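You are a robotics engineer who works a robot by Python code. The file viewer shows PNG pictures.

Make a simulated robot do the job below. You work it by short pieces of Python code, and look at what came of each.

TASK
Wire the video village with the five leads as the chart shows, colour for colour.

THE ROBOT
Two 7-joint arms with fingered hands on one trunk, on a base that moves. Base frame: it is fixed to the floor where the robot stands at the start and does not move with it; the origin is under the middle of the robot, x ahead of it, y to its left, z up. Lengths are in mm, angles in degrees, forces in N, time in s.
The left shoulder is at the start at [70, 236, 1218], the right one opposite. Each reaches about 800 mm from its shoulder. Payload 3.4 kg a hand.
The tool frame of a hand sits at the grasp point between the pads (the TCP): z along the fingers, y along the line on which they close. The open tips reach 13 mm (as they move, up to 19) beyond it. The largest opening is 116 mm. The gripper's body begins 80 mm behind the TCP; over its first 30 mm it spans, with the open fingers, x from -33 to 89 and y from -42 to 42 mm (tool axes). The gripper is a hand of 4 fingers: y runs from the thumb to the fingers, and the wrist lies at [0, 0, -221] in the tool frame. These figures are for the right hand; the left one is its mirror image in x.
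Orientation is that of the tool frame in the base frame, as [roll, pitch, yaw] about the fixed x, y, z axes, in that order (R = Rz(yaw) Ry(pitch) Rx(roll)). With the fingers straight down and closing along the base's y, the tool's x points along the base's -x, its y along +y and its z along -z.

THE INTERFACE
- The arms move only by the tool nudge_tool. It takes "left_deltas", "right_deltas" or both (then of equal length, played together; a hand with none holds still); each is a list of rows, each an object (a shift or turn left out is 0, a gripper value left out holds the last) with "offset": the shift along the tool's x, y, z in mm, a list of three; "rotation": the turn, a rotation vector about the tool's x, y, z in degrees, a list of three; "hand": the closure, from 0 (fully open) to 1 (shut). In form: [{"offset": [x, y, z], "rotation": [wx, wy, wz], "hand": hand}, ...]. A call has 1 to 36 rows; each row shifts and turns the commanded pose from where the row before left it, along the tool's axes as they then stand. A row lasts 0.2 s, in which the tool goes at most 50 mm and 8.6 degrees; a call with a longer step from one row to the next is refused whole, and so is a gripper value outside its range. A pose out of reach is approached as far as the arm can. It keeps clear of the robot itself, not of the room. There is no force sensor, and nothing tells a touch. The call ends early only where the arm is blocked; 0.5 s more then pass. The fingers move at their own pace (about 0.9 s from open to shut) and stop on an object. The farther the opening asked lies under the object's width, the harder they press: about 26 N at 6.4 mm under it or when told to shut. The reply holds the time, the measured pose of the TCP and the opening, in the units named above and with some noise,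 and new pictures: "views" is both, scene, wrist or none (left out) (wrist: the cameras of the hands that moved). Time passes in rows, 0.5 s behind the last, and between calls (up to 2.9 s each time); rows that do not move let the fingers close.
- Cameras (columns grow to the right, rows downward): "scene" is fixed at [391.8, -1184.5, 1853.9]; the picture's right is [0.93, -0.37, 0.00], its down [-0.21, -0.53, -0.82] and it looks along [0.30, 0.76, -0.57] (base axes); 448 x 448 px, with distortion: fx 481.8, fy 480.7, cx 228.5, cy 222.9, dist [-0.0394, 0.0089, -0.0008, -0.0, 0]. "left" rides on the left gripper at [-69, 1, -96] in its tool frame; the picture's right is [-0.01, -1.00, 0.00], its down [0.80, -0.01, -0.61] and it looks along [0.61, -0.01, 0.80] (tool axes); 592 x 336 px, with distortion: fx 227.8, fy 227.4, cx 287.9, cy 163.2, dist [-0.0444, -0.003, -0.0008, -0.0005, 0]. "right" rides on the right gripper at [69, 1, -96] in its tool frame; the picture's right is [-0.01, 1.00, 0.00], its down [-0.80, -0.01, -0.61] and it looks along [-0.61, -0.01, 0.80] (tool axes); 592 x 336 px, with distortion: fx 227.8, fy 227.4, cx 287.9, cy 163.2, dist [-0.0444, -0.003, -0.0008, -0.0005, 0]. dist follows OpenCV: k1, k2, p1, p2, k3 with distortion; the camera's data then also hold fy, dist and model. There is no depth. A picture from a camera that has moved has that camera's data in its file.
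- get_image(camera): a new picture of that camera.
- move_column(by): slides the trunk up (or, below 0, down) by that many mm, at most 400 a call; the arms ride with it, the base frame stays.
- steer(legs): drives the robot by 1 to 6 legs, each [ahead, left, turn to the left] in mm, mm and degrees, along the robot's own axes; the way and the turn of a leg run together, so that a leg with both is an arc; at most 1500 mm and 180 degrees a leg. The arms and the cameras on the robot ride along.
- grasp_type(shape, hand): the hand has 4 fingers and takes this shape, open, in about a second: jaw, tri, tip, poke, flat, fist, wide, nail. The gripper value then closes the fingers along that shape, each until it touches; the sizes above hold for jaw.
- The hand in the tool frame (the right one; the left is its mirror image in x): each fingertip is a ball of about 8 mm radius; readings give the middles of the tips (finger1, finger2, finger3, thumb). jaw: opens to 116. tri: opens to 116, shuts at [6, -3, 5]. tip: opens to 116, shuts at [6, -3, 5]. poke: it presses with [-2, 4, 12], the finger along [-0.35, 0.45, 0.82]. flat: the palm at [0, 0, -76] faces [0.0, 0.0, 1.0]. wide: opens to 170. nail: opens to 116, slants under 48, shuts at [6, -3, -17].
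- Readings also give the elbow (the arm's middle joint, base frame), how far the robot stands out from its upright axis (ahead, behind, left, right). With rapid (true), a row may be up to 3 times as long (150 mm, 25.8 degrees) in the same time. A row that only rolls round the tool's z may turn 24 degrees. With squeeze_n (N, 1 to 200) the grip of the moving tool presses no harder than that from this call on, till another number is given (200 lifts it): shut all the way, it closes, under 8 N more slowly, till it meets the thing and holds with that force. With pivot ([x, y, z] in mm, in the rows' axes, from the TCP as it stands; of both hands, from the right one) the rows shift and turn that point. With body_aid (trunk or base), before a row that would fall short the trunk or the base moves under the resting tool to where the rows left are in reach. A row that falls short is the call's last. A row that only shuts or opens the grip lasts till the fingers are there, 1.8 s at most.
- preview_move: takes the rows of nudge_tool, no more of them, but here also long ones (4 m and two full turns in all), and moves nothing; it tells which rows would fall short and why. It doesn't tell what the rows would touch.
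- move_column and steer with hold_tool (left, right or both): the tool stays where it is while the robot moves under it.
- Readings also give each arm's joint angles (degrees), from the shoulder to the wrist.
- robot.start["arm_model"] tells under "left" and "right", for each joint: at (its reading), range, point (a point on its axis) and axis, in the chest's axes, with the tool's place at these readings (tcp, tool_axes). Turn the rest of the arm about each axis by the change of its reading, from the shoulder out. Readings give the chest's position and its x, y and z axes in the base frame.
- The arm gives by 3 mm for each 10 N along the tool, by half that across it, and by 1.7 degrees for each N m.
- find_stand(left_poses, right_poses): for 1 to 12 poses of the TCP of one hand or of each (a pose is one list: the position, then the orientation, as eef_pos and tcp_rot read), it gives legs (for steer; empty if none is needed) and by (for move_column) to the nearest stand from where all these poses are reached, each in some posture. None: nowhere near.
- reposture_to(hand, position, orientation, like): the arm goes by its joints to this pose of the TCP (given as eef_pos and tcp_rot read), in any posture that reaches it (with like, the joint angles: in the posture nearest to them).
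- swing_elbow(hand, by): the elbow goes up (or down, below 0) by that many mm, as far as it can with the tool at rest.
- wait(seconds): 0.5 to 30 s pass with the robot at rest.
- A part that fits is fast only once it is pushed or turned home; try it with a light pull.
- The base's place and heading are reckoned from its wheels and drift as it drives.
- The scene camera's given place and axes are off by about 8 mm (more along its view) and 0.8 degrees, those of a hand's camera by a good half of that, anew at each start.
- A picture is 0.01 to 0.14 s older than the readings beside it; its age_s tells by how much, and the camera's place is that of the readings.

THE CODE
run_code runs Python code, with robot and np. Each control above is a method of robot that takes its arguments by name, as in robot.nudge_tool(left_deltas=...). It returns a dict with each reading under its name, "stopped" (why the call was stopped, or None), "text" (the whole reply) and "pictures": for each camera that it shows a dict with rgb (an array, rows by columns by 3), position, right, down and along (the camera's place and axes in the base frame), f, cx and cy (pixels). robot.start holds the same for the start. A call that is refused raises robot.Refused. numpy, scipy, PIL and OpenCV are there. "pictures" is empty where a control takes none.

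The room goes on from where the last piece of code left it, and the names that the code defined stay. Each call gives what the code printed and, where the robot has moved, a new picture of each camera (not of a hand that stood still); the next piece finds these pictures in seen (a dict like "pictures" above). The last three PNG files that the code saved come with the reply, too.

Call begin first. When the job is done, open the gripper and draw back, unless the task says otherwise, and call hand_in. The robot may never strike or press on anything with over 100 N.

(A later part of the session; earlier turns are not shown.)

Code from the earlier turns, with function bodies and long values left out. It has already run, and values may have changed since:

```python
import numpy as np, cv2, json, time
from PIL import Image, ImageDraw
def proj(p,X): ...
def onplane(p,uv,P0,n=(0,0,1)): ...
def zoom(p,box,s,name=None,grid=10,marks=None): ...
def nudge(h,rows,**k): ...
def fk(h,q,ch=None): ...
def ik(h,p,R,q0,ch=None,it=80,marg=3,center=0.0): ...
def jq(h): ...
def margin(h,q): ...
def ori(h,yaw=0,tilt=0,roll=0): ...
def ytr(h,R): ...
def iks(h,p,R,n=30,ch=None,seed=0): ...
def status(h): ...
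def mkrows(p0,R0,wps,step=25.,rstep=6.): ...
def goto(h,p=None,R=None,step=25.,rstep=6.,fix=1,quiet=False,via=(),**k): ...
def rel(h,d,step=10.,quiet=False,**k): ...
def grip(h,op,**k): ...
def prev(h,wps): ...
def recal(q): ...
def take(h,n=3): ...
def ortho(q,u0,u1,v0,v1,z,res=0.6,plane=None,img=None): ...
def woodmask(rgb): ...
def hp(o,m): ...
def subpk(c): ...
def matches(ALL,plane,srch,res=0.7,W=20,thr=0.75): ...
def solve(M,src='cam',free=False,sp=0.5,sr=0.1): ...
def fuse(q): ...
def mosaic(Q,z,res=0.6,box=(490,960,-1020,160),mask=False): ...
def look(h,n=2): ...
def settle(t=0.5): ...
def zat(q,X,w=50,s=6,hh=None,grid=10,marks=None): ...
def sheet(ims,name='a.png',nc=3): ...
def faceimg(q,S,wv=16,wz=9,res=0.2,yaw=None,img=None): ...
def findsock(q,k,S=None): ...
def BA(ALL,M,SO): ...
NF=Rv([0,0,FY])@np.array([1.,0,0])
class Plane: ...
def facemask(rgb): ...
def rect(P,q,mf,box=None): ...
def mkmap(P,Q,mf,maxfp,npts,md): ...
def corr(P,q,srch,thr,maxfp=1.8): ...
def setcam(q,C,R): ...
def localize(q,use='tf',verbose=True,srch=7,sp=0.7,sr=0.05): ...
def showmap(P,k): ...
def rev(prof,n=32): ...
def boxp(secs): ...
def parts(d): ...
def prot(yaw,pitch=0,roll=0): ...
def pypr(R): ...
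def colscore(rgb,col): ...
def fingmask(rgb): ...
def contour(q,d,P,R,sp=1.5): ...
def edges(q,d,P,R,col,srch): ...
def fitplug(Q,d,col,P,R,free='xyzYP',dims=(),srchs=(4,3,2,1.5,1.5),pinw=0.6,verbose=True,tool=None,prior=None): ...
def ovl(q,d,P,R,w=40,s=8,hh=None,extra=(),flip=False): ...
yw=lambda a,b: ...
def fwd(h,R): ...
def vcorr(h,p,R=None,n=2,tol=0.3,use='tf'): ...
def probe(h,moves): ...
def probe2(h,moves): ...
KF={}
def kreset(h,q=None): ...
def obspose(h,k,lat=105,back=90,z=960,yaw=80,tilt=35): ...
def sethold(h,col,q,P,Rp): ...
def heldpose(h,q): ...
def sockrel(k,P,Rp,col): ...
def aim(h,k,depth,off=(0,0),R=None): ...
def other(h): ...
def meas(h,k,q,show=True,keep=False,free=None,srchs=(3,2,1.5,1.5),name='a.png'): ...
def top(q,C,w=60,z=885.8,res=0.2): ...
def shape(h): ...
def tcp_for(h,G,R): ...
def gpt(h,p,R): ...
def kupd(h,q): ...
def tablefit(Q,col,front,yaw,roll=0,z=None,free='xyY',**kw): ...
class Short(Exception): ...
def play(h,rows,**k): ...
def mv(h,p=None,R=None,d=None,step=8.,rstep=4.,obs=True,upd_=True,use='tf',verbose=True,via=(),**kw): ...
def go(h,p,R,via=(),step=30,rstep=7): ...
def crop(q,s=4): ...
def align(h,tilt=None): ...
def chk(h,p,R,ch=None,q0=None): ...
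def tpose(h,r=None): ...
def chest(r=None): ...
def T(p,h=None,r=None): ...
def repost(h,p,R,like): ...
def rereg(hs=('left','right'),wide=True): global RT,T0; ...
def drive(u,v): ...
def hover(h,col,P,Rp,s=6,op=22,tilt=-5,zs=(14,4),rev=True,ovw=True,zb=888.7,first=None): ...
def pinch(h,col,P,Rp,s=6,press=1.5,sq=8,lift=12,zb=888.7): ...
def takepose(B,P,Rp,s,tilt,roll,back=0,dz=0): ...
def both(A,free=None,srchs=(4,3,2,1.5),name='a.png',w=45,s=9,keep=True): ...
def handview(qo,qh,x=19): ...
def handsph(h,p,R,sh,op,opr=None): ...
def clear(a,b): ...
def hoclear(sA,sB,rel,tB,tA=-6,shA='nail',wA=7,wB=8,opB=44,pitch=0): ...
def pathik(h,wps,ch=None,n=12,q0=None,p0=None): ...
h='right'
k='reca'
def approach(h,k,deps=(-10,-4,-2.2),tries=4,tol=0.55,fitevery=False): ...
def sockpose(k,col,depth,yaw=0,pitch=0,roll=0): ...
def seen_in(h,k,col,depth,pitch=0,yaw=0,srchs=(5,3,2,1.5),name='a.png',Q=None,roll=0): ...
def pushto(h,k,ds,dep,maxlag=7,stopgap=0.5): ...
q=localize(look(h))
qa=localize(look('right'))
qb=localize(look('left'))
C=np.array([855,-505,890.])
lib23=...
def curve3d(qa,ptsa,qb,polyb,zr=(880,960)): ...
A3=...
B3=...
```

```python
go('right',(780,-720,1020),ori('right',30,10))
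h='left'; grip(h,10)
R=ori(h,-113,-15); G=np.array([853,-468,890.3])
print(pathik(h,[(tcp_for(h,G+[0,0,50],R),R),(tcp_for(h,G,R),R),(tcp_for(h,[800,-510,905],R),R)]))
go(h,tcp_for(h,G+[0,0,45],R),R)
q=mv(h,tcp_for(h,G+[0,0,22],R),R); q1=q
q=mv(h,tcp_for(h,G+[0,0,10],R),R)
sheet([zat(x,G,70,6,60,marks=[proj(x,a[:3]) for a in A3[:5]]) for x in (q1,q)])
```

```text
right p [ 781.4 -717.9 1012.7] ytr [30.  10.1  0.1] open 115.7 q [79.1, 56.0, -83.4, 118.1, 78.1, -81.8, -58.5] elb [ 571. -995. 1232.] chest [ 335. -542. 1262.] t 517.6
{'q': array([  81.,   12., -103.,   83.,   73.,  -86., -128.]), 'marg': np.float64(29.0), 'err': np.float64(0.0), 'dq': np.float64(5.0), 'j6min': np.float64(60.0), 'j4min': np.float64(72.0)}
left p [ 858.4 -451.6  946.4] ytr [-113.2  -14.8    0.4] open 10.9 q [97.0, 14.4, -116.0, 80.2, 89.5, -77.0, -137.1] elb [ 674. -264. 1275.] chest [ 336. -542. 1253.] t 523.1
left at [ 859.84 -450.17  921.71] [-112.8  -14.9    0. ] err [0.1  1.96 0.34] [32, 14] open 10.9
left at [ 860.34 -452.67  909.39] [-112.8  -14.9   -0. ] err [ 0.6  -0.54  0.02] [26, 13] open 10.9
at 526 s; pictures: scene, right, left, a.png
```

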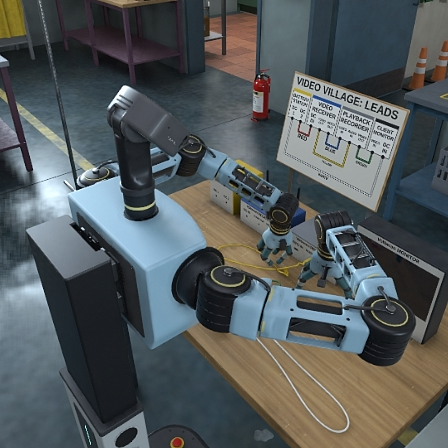

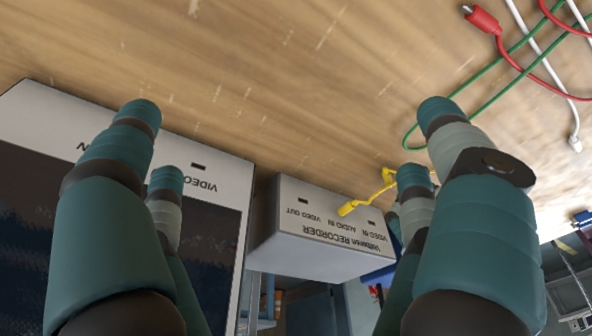

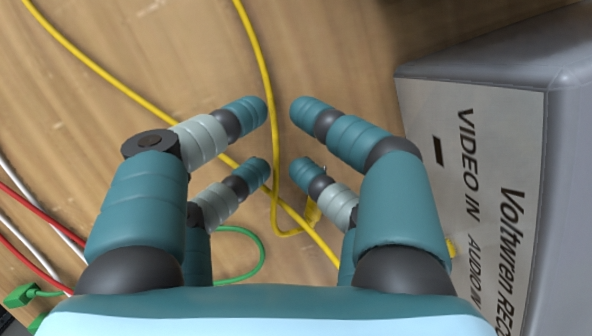

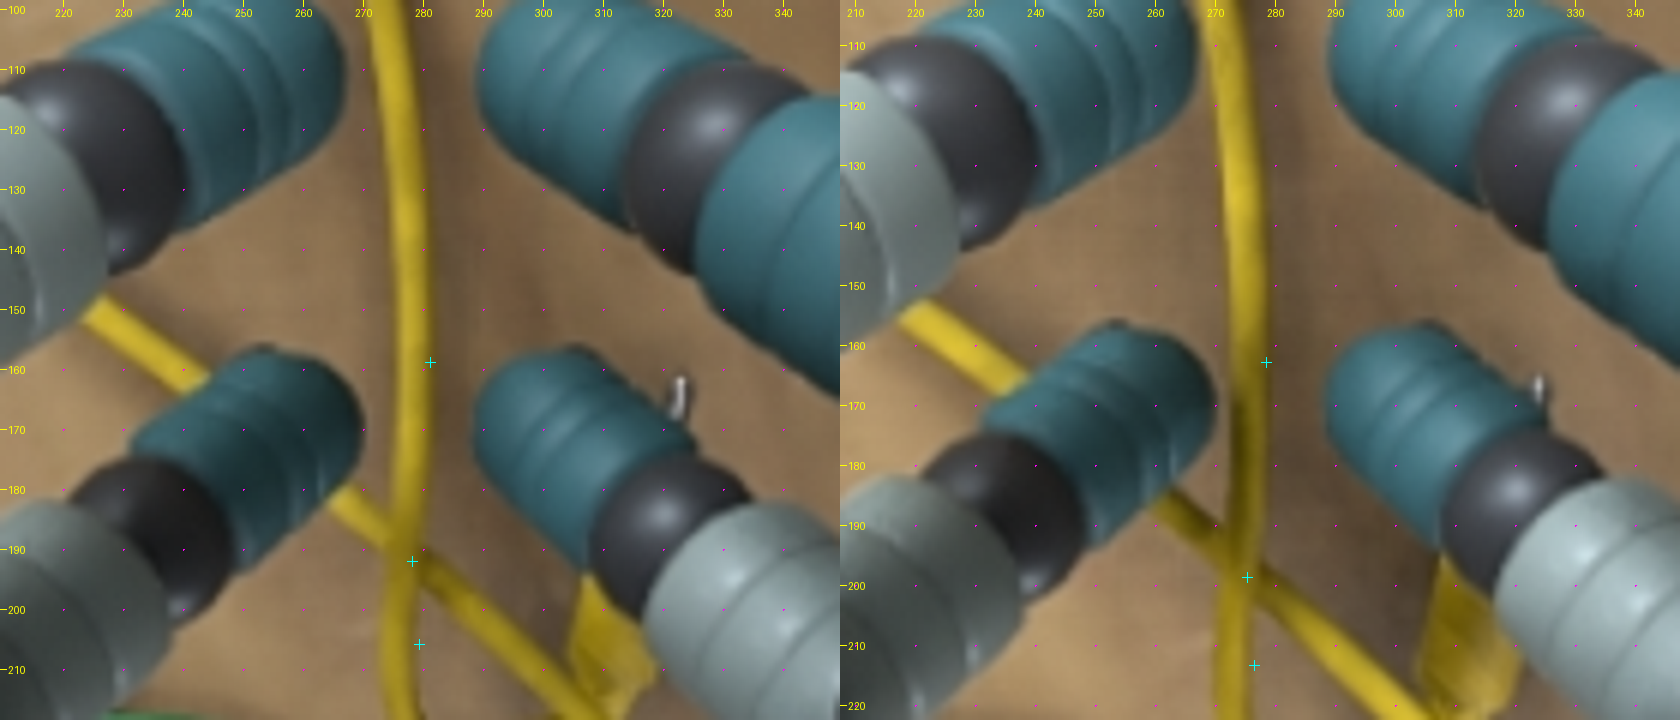

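```python
A4=curve3d(qa,[(322,131),(331,135.5),(340,140),(350,144.5),(360,149)],q,[(270,100),(273,125),(275.3,150),(275.5,175),(274,197),(272.8,220)],zr=(880,905)); print(A4)
G=A4[2,:3].copy(); G[2]=max(G[2],890.3)
q=mv(h,tcp_for(h,G,R),None,step=4)
r=nudge(h,[{'hand':1.0},{},{}],squeeze_n=200); print(r[h+'_fingertips'])
q0=look(h)
q=mv(h,d=[-8,-12,8],step=4)
sheet([np.array(zoom(x,(200,90,380,290),4)) for x in (q0,q)])
```

```text
[[ 841.05 -489.09  897.      0.07]
 [ 845.61 -480.16  893.75    0.18]
 [ 849.93 -470.92  891.25    0.13]
 [ 854.45 -460.2   888.5     0.16]
 [ 858.1  -449.68  887.5     0.15]]
left at [ 856.8  -454.79  900.82] [-112.8  -14.9    0. ] err [0.13 0.26 0.5 ] [27, 11] open 10.9
[[-19.1, 6.3, 6.0], [18.8, 8.1, 6.5], [19.2, -6.9, 7.1], [-18.9, -3.6, 4.0]]
left at [ 849.63 -466.32  908.13] [-112.8  -14.9    0. ] err [ 0.88  0.57 -0.5 ] [30, 14] open 0.0
at 531 s; pictures: scene, left, a.png
```

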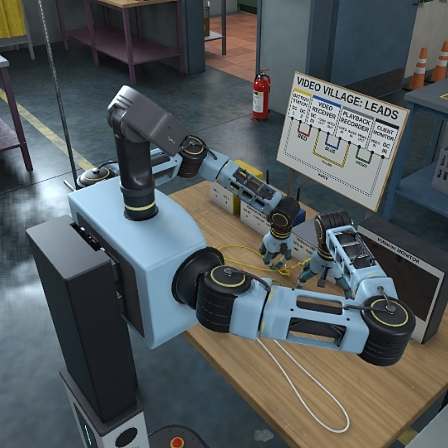

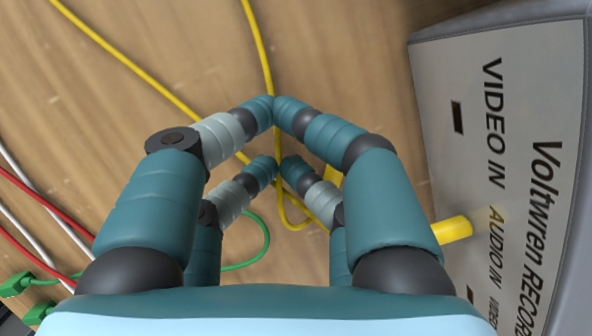

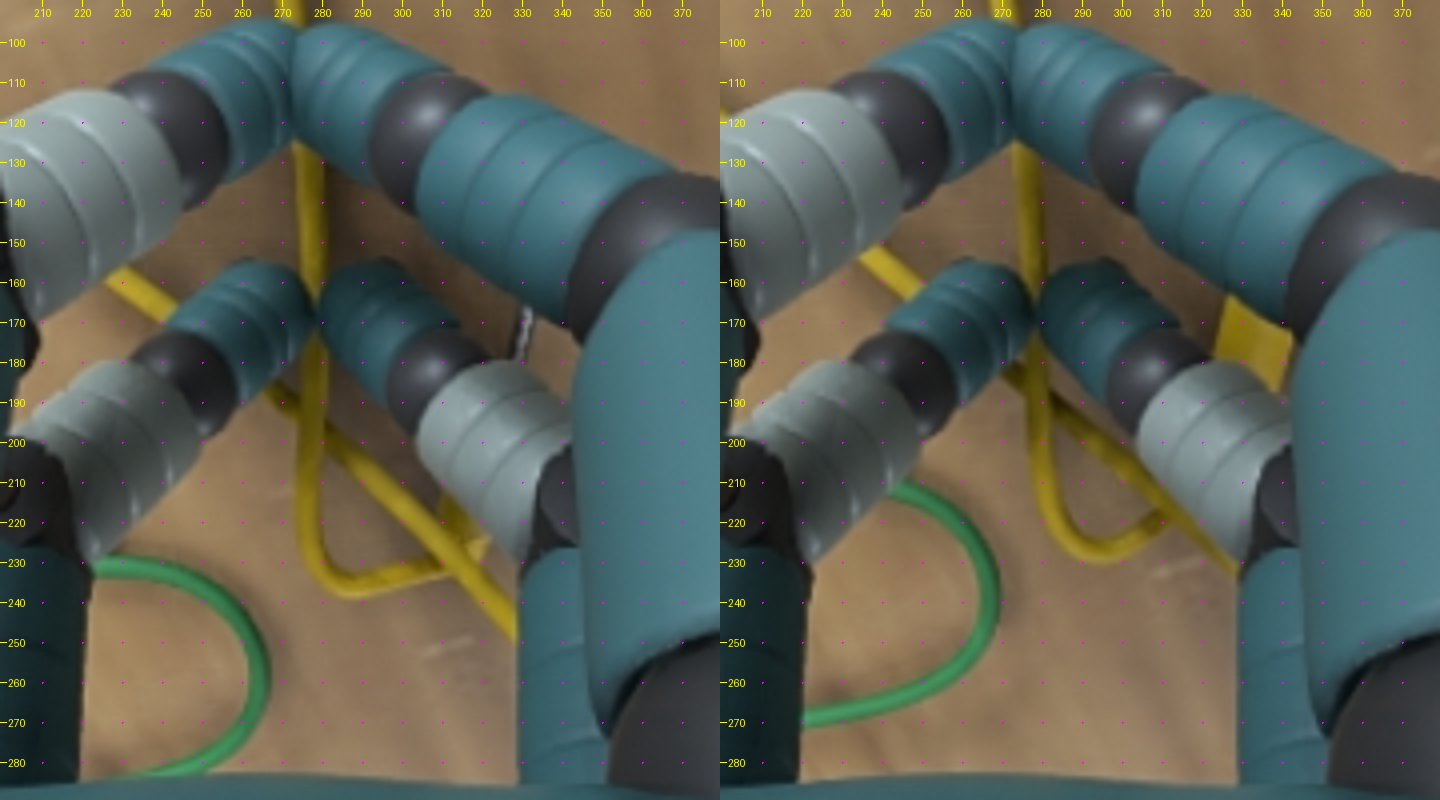

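```python
go('right',(790,-640,975),ori('right',65,28))
q2=localize(look('right')); ims=[zat(q2,[845,-505,895],70,5,55)]
for d in ([-15,-12,8],[-18,-12,4]):
    q=mv(h,d=d,step=4); q2=localize(look('right'),verbose=False); ims.append(zat(q2,[845,-505,895],70,5,55))
sheet(ims)
```

```text
right p [ 788.9 -641.1  979.8] ytr [65.1 28.   0.3] open 115.7 q [71.4, 54.3, -83.3, 116.6, 78.5, -59.4, -94.1] elb [ 574. -986. 1196.] chest [ 336. -542. 1253.] t 534.5
loc right [ 0.62  0.76  0.01  0.04 -0.02  0.05] [60, 7] 0.08 tcp [ 788.98 -639.82  979.38] [65.01 27.98  0.23]
left at [ 834.15 -479.85  916.97] [-112.8  -14.9    0. ] err [-0.19 -1.34  0.68] [35, 15] open 0.0
left at [ 815.24 -490.91  919.79] [-112.8  -14.9    0. ] err [-0.96  0.54 -0.99] [51, 13] open 0.0
at 543 s; pictures: scene, right, left
```

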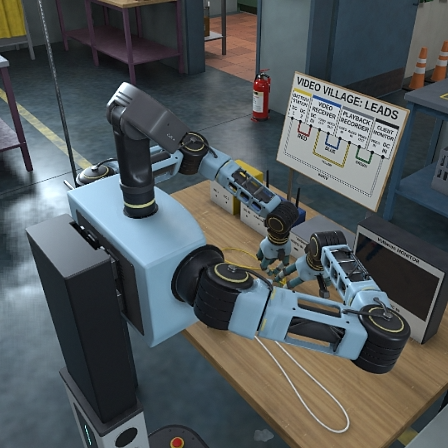

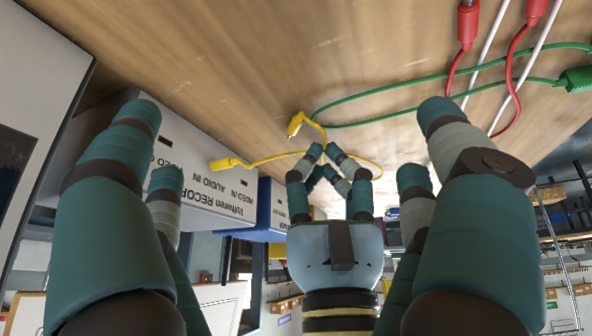

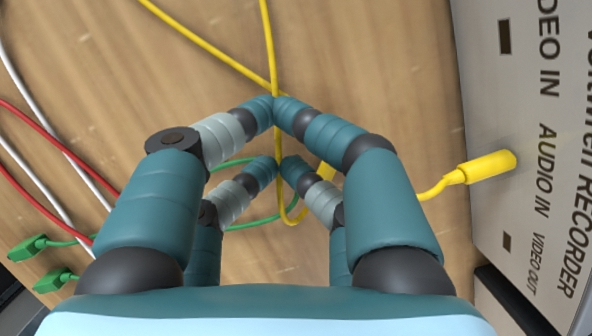

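```python
q=mv(h,d=[-5,-5,80],step=10); q2=localize(look('right'),verbose=False)
G=gpt(h,q['tp'],q['tR']); print(G)
sheet([zat(q,G+[0,-15,-20],80,5,70),zat(q2,G+[0,-15,-20],80,5,70)])
```

```text
left at [ 811.35 -494.72 1001.24] [-112.8  -15.1   -0.4] err [0.84 1.34 1.18] [91, 16] open 0.0
[ 804.62 -510.58  992.14]
at 549 s; pictures: scene, left, a.png
```

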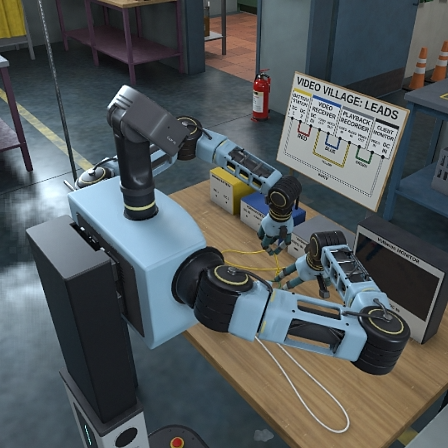

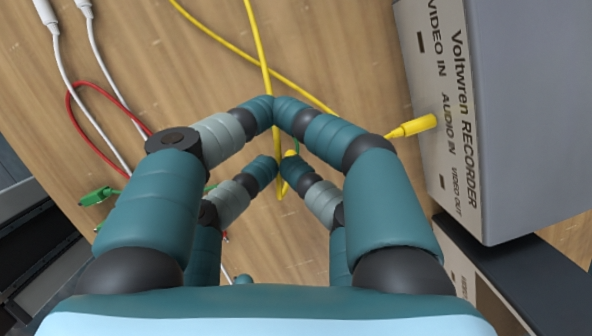

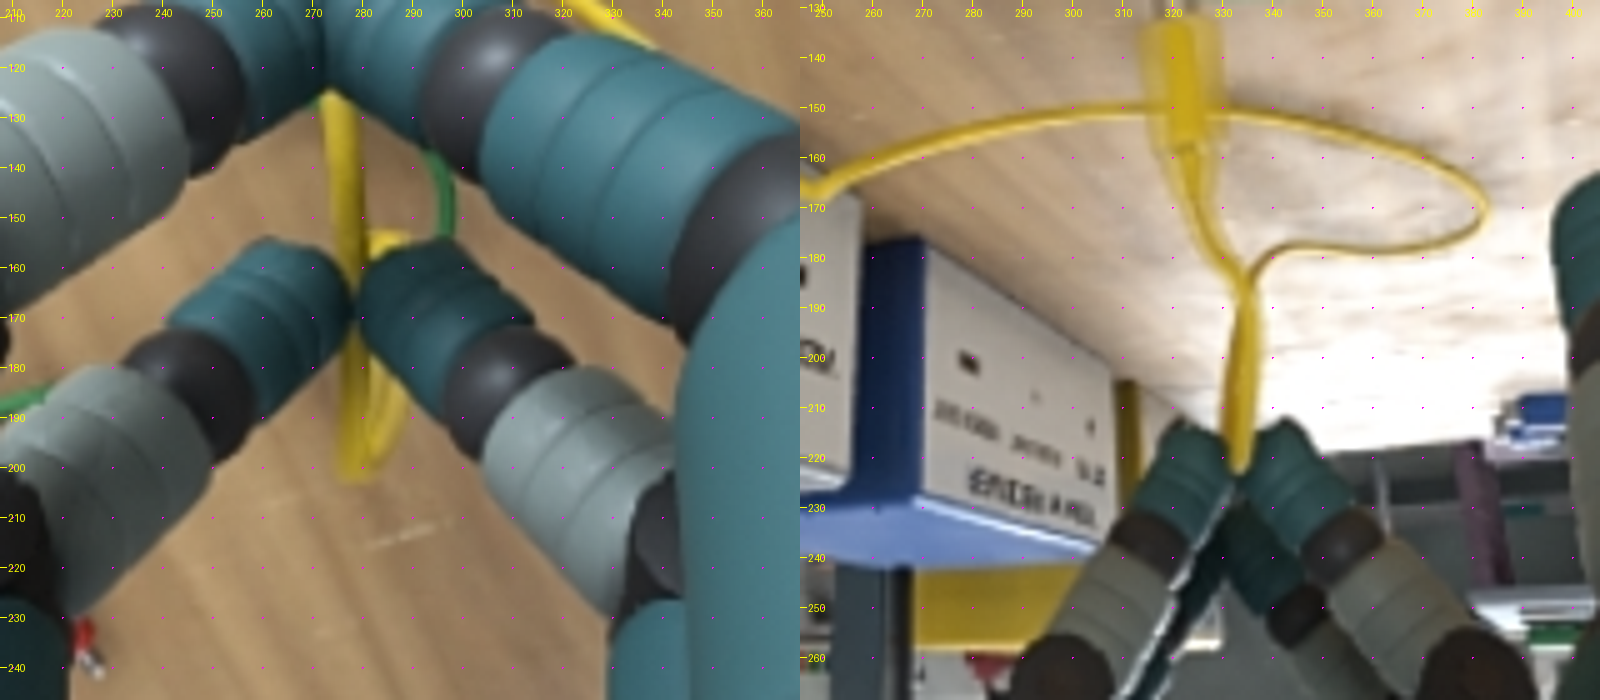

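```python
R=ori(h,-20,-15)
print(pathik(h,[(tcp_for(h,[850,-270,985],R),R),(tcp_for(h,[770,-240,893],R),R)]))
mv(h,tcp_for(h,[850,-270,985],R),R,step=15,rstep=6,obs=False)
go('right',(800,-420,965),ori('right',80,30)); settle(2)
q2=localize(look('right'),verbose=False); ims=[zat(q2,[840,-270,935],80,5,70)]
for g in ([845,-268,955],[825,-260,938]):
    q=mv(h,tcp_for(h,g,R),step=5); q2=localize(look('right'),verbose=False); ims.append(zat(q2,[840,-270,935],80,5,70))
sheet(ims)
```

```text
{'q': array([ 77.,  58., -98.,  96.,  86., -86., -71.]), 'marg': np.float64(21.0), 'err': np.float64(0.0), 'dq': np.float64(5.0), 'j6min': np.float64(86.0), 'j4min': np.float64(78.0)}
right p [ 797.1 -419.3  959.9] ytr [79.9 29.5  0. ] open 115.7 q [71.9, 12.2, -86.2, 86.1, 76.2, -59.2, -98.0] elb [ 660. -811. 1169.] chest [ 336. -540. 1253.] t 558.6
left at [ 829.08 -259.92  965.3 ] [-20.1 -14.8  -0.3] err [0.28 2.19 1.23] [110, 17] open 0.0
left at [ 808.95 -254.42  946.66] [-20.1 -14.8  -0.2] err [ 0.15 -0.32 -0.41] [137, 7] open 0.0
at 569 s; pictures: scene, right, left
```

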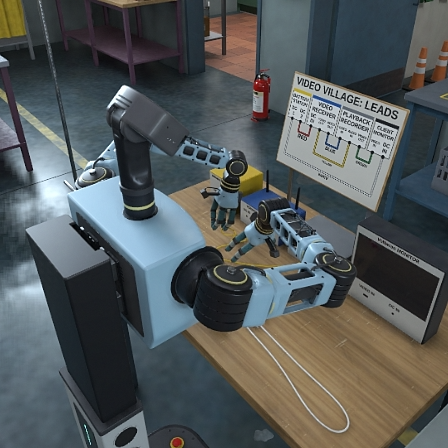

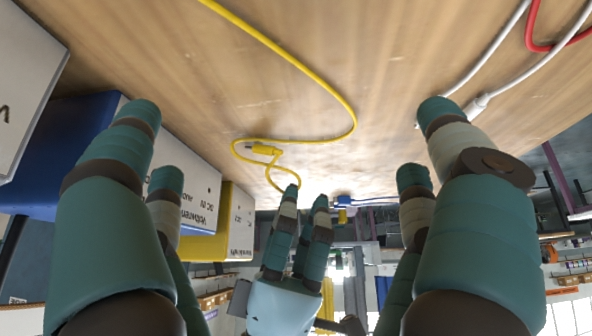

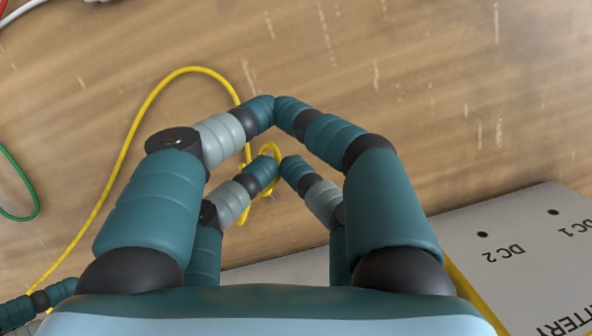

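```python
sheet(ims,'c.png')
sheet([np.array(zoom(q2,(210,110,380,230),5)),np.array(zoom(q,(180,50,340,250),4))],'d.png')
```

```text
at 569 s; pictures: d.png
```

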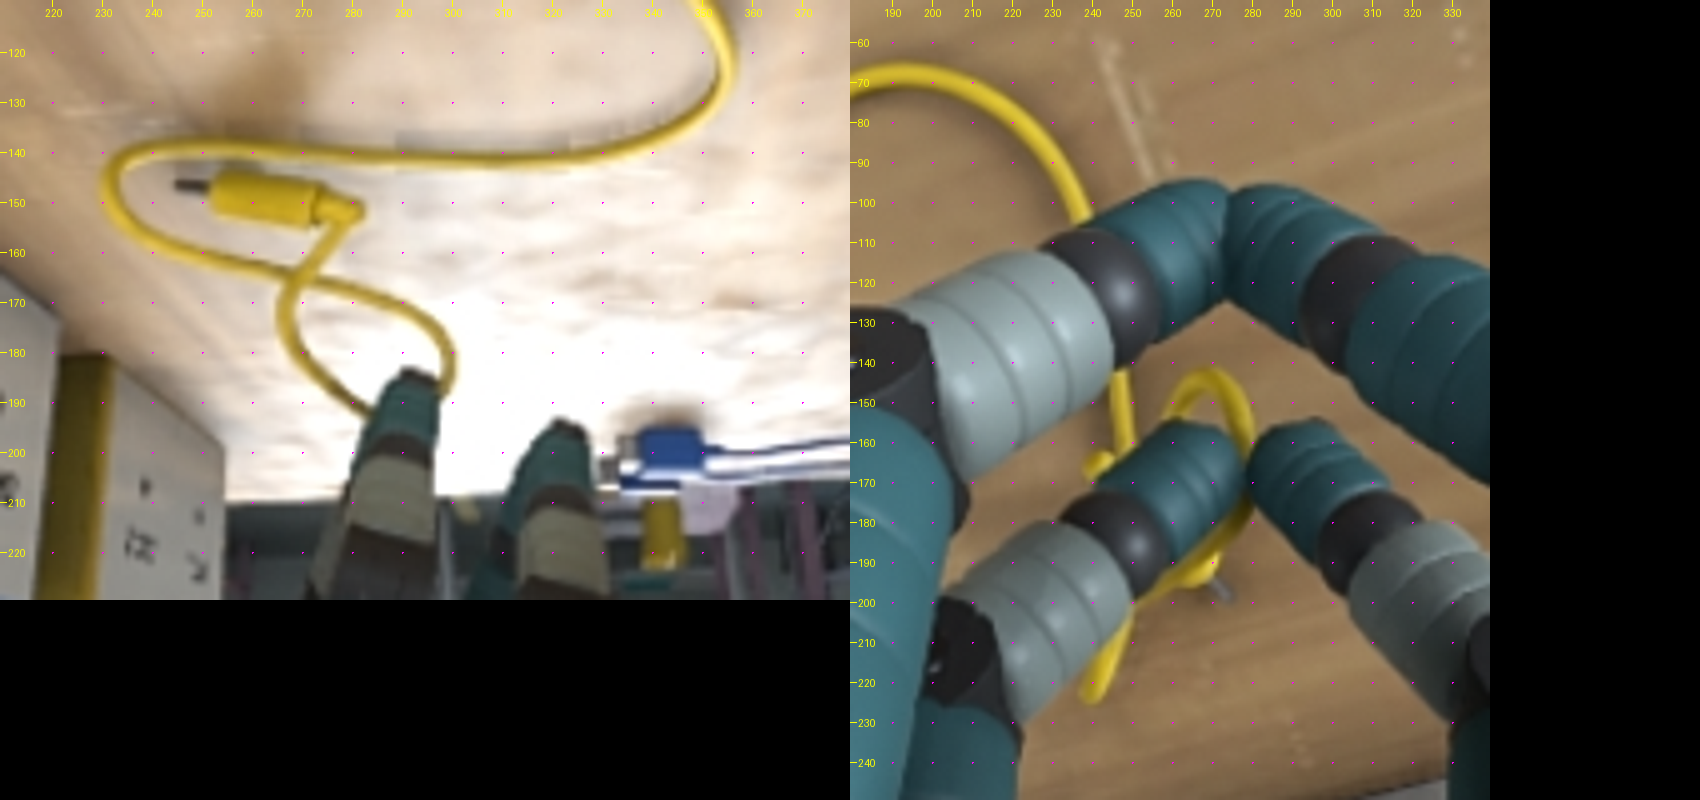

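```python
def sheet(ims,name='a.png',nc=3):
    H=max(i.shape[0] for i in ims); W=max(i.shape[1] for i in ims)
    ims=[np.pad(i,((0,H-i.shape[0]),(0,W-i.shape[1]),(0,0))) for i in ims]
    nc=min(nc,len(ims),max(1,2000//W))
    while len(ims)%nc: ims.append(ims[0]*0)
    im=Image.fromarray(np.vstack([np.hstack(ims[i:i+nc]) for i in range(0,len(ims),nc)]))
    if max(im.size)>2000: im.thumbnail((2000,2000),Image.LANCZOS)
    im.save(name)
ims=[]
for g in ([790,-235,925],[755,-210,908],[725,-190,896]):
    q=mv(h,tcp_for(h,g,R),step=6); q2=localize(look('right'),verbose=False); ims.append(zat(q2,[790,-230,905],80,4,50))
sheet(ims)
```

```text
left at [ 773.3  -229.32  933.49] [-20.1 -14.8  -0.2] err [-0.5  -0.21 -0.58] [160, 5] open 0.0
left at [ 738.77 -204.98  917.78] [-20.1 -14.8  -0.2] err [-0.03 -0.88  0.71] [146, 0] open 0.0
left at [ 709.54 -183.49  904.54] [-20.1 -14.8  -0.3] err [ 0.74  0.62 -0.53] [131, 0] open 0.0
at 583 s; pictures: scene, left, a.png
```

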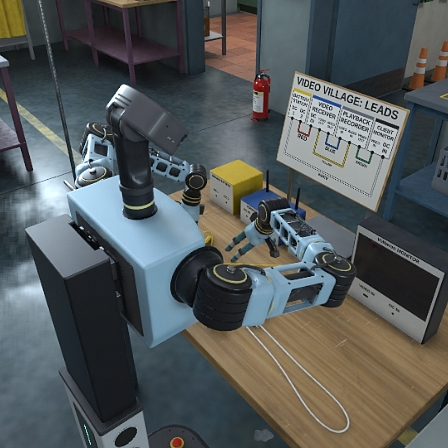

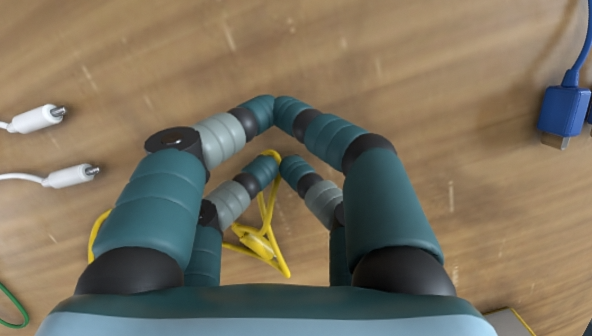

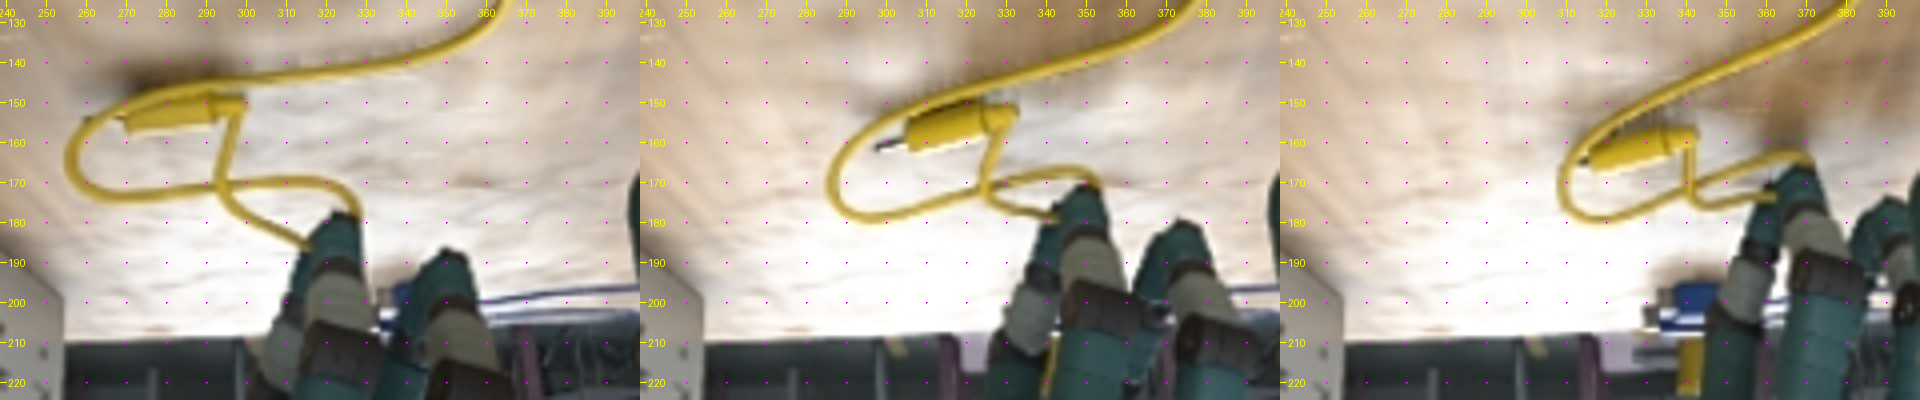

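```python
R=ori(h,75,-10)
print(pathik(h,[(tcp_for(h,[730,-180,985],ori(h,20,-10)),ori(h,20,-10)),(tcp_for(h,[760,-70,990],R),R)]))
mv(h,tcp_for(h,[730,-180,985],ori(h,20,-10)),ori(h,20,-10),step=15,rstep=6,obs=False)
q=mv(h,tcp_for(h,[760,-70,990],R),R,step=12,rstep=6); settle(2)
go('right',(720,-330,1000),ori('right',60,30))
q2=localize(look('right')); q=localize(look(h))
sheet([zat(q2,[770,-120,950],110,4,80),np.array(zoom(q,(150,0,450,300),3))])
```

```text
{'q': array([ 76.,  84., -81.,  92.,  98., -86.,  -8.]), 'marg': np.float64(25.0), 'err': np.float64(0.0), 'dq': np.float64(6.0), 'j6min': np.float64(81.0), 'j4min': np.float64(92.0)}
left at [754.14 -86.56 997.44] [ 75.2 -10.1   0.2] err [-1.21  0.79 -0.1 ] [134, 9] open 0.0
right p [ 719.4 -328.1 1004. ] ytr [60.  30.4  0.1] open 115.7 q [75.6, -4.2, -88.7, 92.3, 57.2, -68.3, -51.3] elb [ 664. -731. 1187.] chest [ 334. -540. 1253.] t 594.4
loc right [0.56 0.52 0.17 0.04 0.05 0.09] [110, 7] 0.08 tcp [ 719.77 -327.05 1003.71] [60.04 30.38  0.16]
loc left [-0.62  0.58  0.46  0.03  0.09  0.03] [132, 8] 0.09 tcp [754.02 -86.57 997.42] [ 75.16 -10.02   0.17]
at 596 s; pictures: scene, right, left, a.png
```

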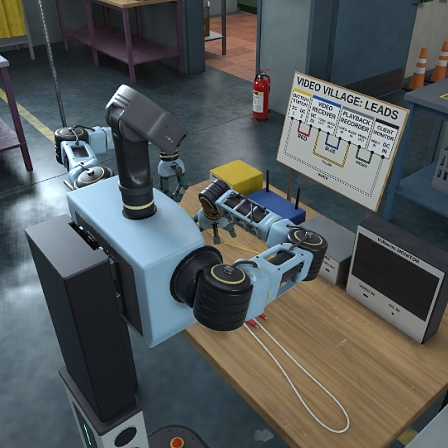

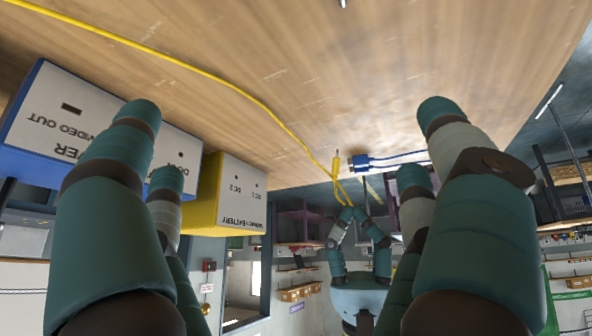

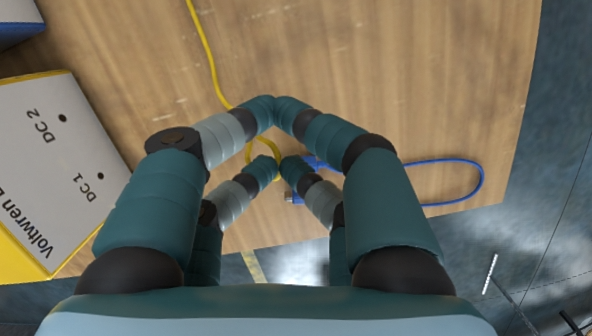

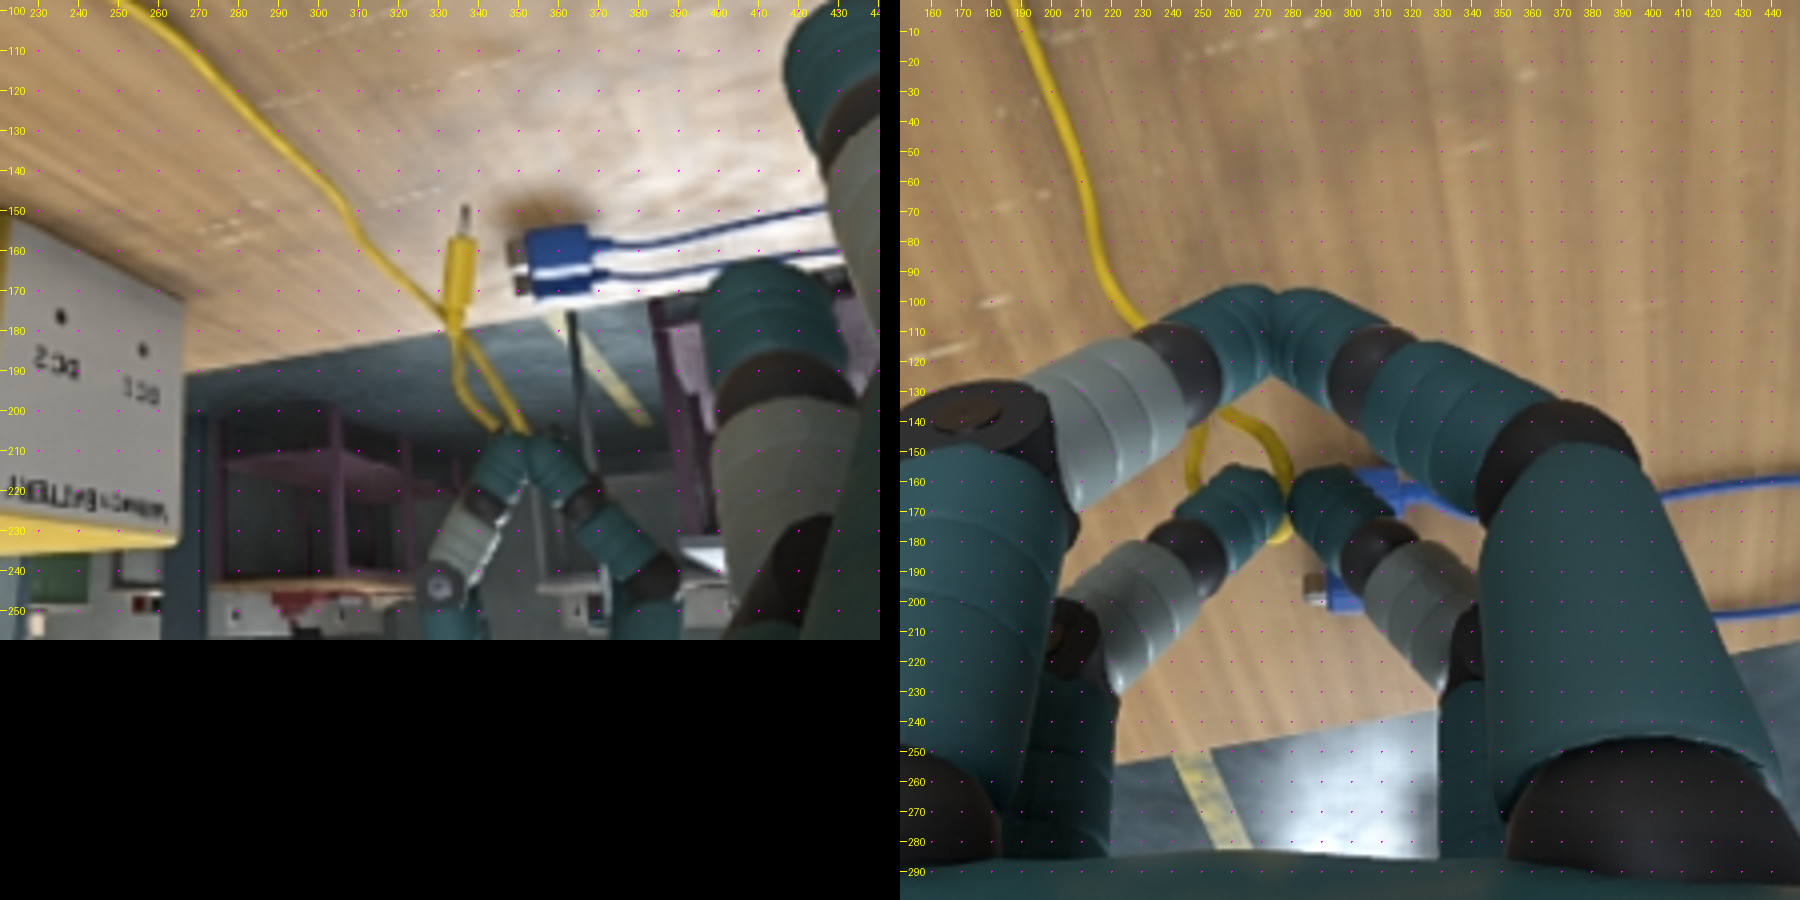

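```python
go('right',(740,-460,1000),ori('right',60,30))
R=ori(h,50,-10)
mv(h,tcp_for(h,[815,-130,975],R),R,step=15,rstep=6,obs=False); settle(1.5)
q=mv(h,tcp_for(h,[755,-205,893],R),step=5,via=[(tcp_for(h,[800,-150,950],R),R),(tcp_for(h,[775,-180,915],R),R)])
grip(h,30); mv(h,d=[0,0,50],obs=False); grip(h,116)
q=localize(look(h)); q2=localize(look('right'))
sheet([top(q,(790,-190),90),top(q2,(790,-320),180,res=0.4,z=882)])
```

```text
right p [ 741.7 -460.3 1000. ] ytr [60.1 30.4  0.1] open 115.7 q [74.4, 23.2, -87.1, 113.9, 59.8, -66.3, -57.5] elb [ 654. -864. 1186.] chest [ 334. -540. 1253.] t 599.5
left at [ 743.11 -219.79  902.35] [49.9 -9.7  0. ] err [-0.34 -1.03  1.82] [109, 3] open 0.0
loc left [-1.29  0.8  -0.03 -0.04  0.    0.02] [225, 6] 0.1 tcp [ 744.53 -219.6   952.1 ] [49.96 -9.85  0.01]
loc right [-0.06  0.38  0.21  0.02 -0.06  0.03] [78, 15] 0.08 tcp [ 741.45 -459.66 1000.02] [60.05 30.43  0.13]
at 614 s; pictures: scene, right, left, a.png
```

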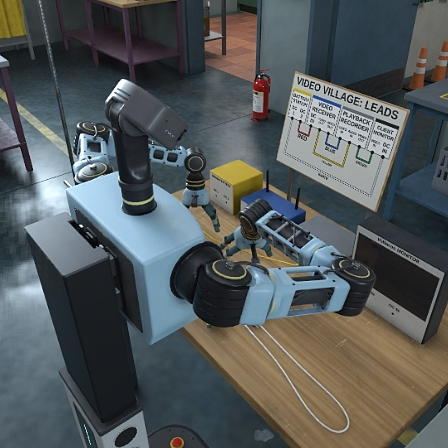

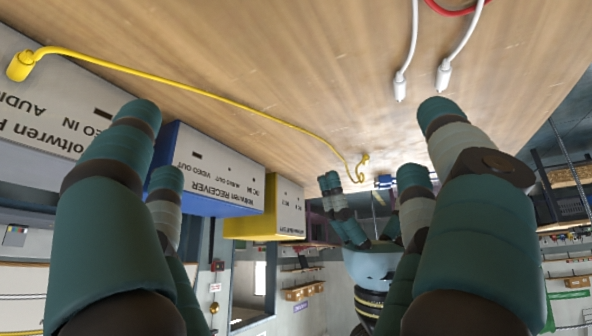

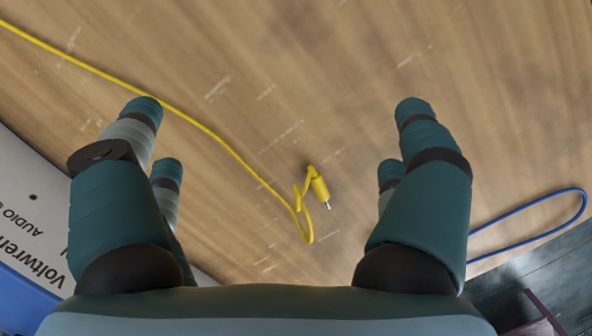

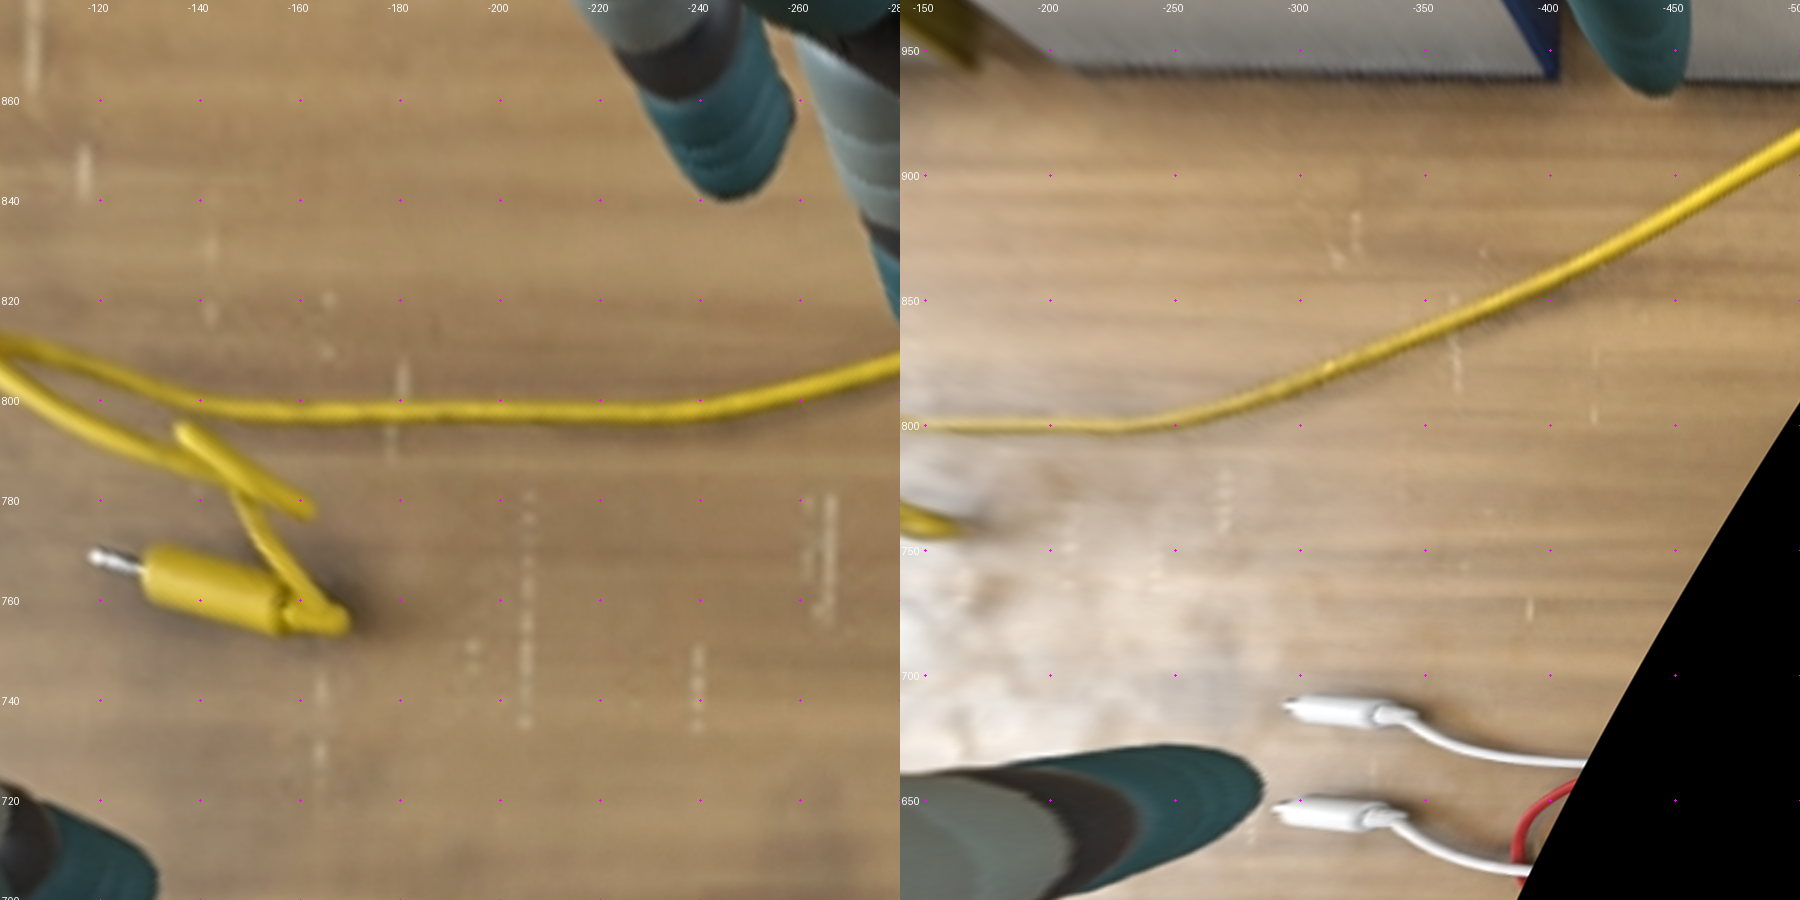

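```python
PA,RA=tablefit([q],'yellow',(765,-130),75,srchs=(8,5,3,2,1.5))
R=ori(h,pypr(RA)[0]+180,-3)
print(pathik(h,[(np.array([760,-150,970]),ori(h,-30,0)),(tcp_for(h,[763,-137,930],R),R),(tcp_for(h,[763,-137,890],R),R)]))
grip(h,24)
go(h,tcp_for(h,[763,-137,940],R),R,via=[(np.array([760,-150,970]),ori(h,-30,0))])
PA,RA,q=hover(h,'yellow',PA,RA,s=8,op=24,tilt=-3,zs=(25,8),rev=True,zb=889.5)
```

```text
plug [ 765.29 -132.47  885.75] [74.4 -0.   0. ] tip [ 769.06 -118.99  885.75] n [57] res 0.16 sd [0.08 0.16 0.28] {}
{'q': array([ 112.,   69., -144.,   97.,   90.,  -57., -169.]), 'marg': np.float64(3.0), 'err': np.float64(3.8), 'dq': np.float64(59.0), 'j6min': np.float64(57.0), 'j4min': np.float64(97.0)}
left p [ 766.4 -117.9  944.5] ytr [-105.6   -2.6    0. ] open 22.9 q [88.9, 80.1, -104.9, 102.1, 83.6, -74.5, -171.8] elb [ 481.  -45. 1251.] chest [ 335. -541. 1259.] t 621.4
left at [ 764.89 -120.26  920.42] [-105.4   -2.6   -0. ] err [-3.29  1.86  0.47] [127, 23] open 22.9
plug [ 763.19 -131.99  885.75] [76.8 -0.   0. ] tip [ 766.39 -118.36  885.75] n [8] res 0.14 sd [0.16 0.16 0.44] {}
left at [ 766.06 -120.99  902.49] [-103.4   -3.2    0.3] err [ 0.42  0.53 -0.45] [111, 15] open 22.8
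plug [ 763.56 -131.59  885.75] [73.6 -0.   0. ] tip [ 767.51 -118.16  885.75] n [12] res 0.53 sd [0.17 0.16 0.43] {}
at 624 s; pictures: scene, left, a.png
```

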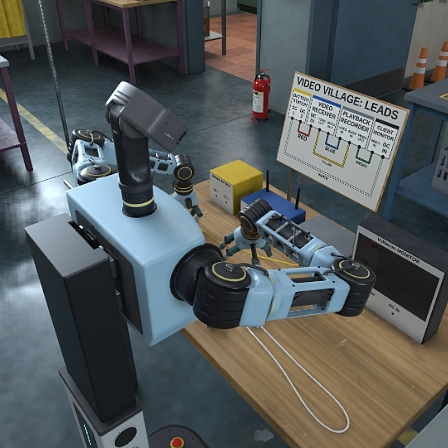

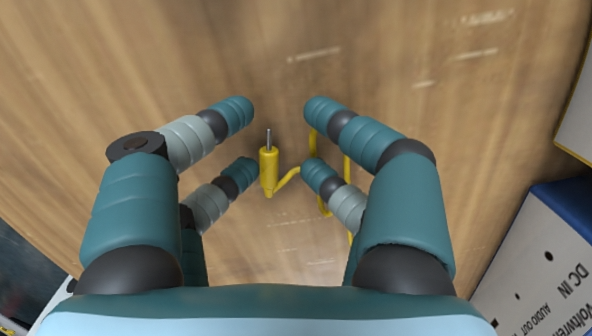

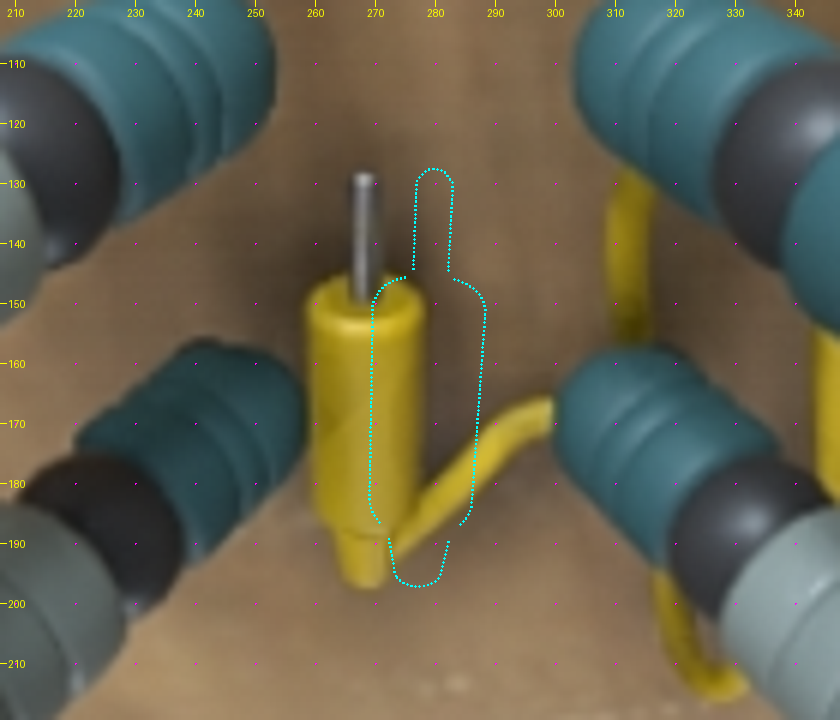

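```python
f0=onplane(q,np.array([268.3,151.]),885.8); r0=onplane(q,np.array([268.5,183.]),885.8); print(f0,r0)
PA,RA=tablefit([q],'yellow',f0[:2],yw(f0,r0))
grip(h,20)
G=PA-RA[:,0]*8; G[2]=896; q=mv(h,tcp_for(h,G,KF[h]['R']))
PA,RA=tablefit([q],'yellow',PA,pypr(RA)[0])
q0,q1=pinch(h,'yellow',PA,RA,s=8,press=1.5,sq=200,lift=5,zb=889.5)
R=ori(h,-70,-3)
q=mv(h,tcp_for(h,[690,-75,896],R),R,step=10,rstep=4)
sheet([crop(q0),crop(q1),crop(q)])
```

```text
[ 756.86 -131.18  885.8 ] [ 750.12 -155.52  885.8 ]
plug [ 757.13 -130.42  885.75] [74.8 -0.   0. ] tip [ 760.81 -116.91  885.75] n [76] res 0.17 sd [0.04 0.07 0.14] {}
left at [ 761.15 -120.86  901.71] [-103.4   -3.2    0.3] err [ 1.81 -0.95  0.35] [112, 14] open 19.9
plug [ 763.24 -130.05  885.75] [62.7 -0.   0. ] tip [ 769.66 -117.61  885.75] n [86] res 0.26 sd [0.04 0.07 0.14] {}
left at [ 764.12 -120.9   896.01] [-103.4   -3.1    0.5] err [ 0.25 -1.97  2.48] [100, 11] open 20.7
closed 0.0 [[-18.5, 5.8, 5.6], [19.1, 10.8, 3.8], [18.8, -16.1, 3.3], [-19.3, -6.9, 6.4]]
ball centre z 891.15
plug [ 763.42 -129.9   885.75] [67.3 -0.   0. ] tip [ 768.83 -116.99  885.75] n [18] res 0.4 sd [0.11 0.19 0.4 ] {}
left at [ 765.05 -120.18  899.86] [-103.4   -3.     0.4] err [ 1.19 -1.25  1.33] [111, 14] open 0.0
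[[-18.9, 6.0, 7.5], [19.0, 0.9, 0.6], [19.1, -8.6, 2.1], [-18.7, -4.7, 4.2]]
left at [683.32 -57.97 900.91] [-70.   -3.5  -0.5] err [-0.27 -0.59 -0.38] [110, 2] open 0.0
at 631 s; pictures: scene, left, a.png
```

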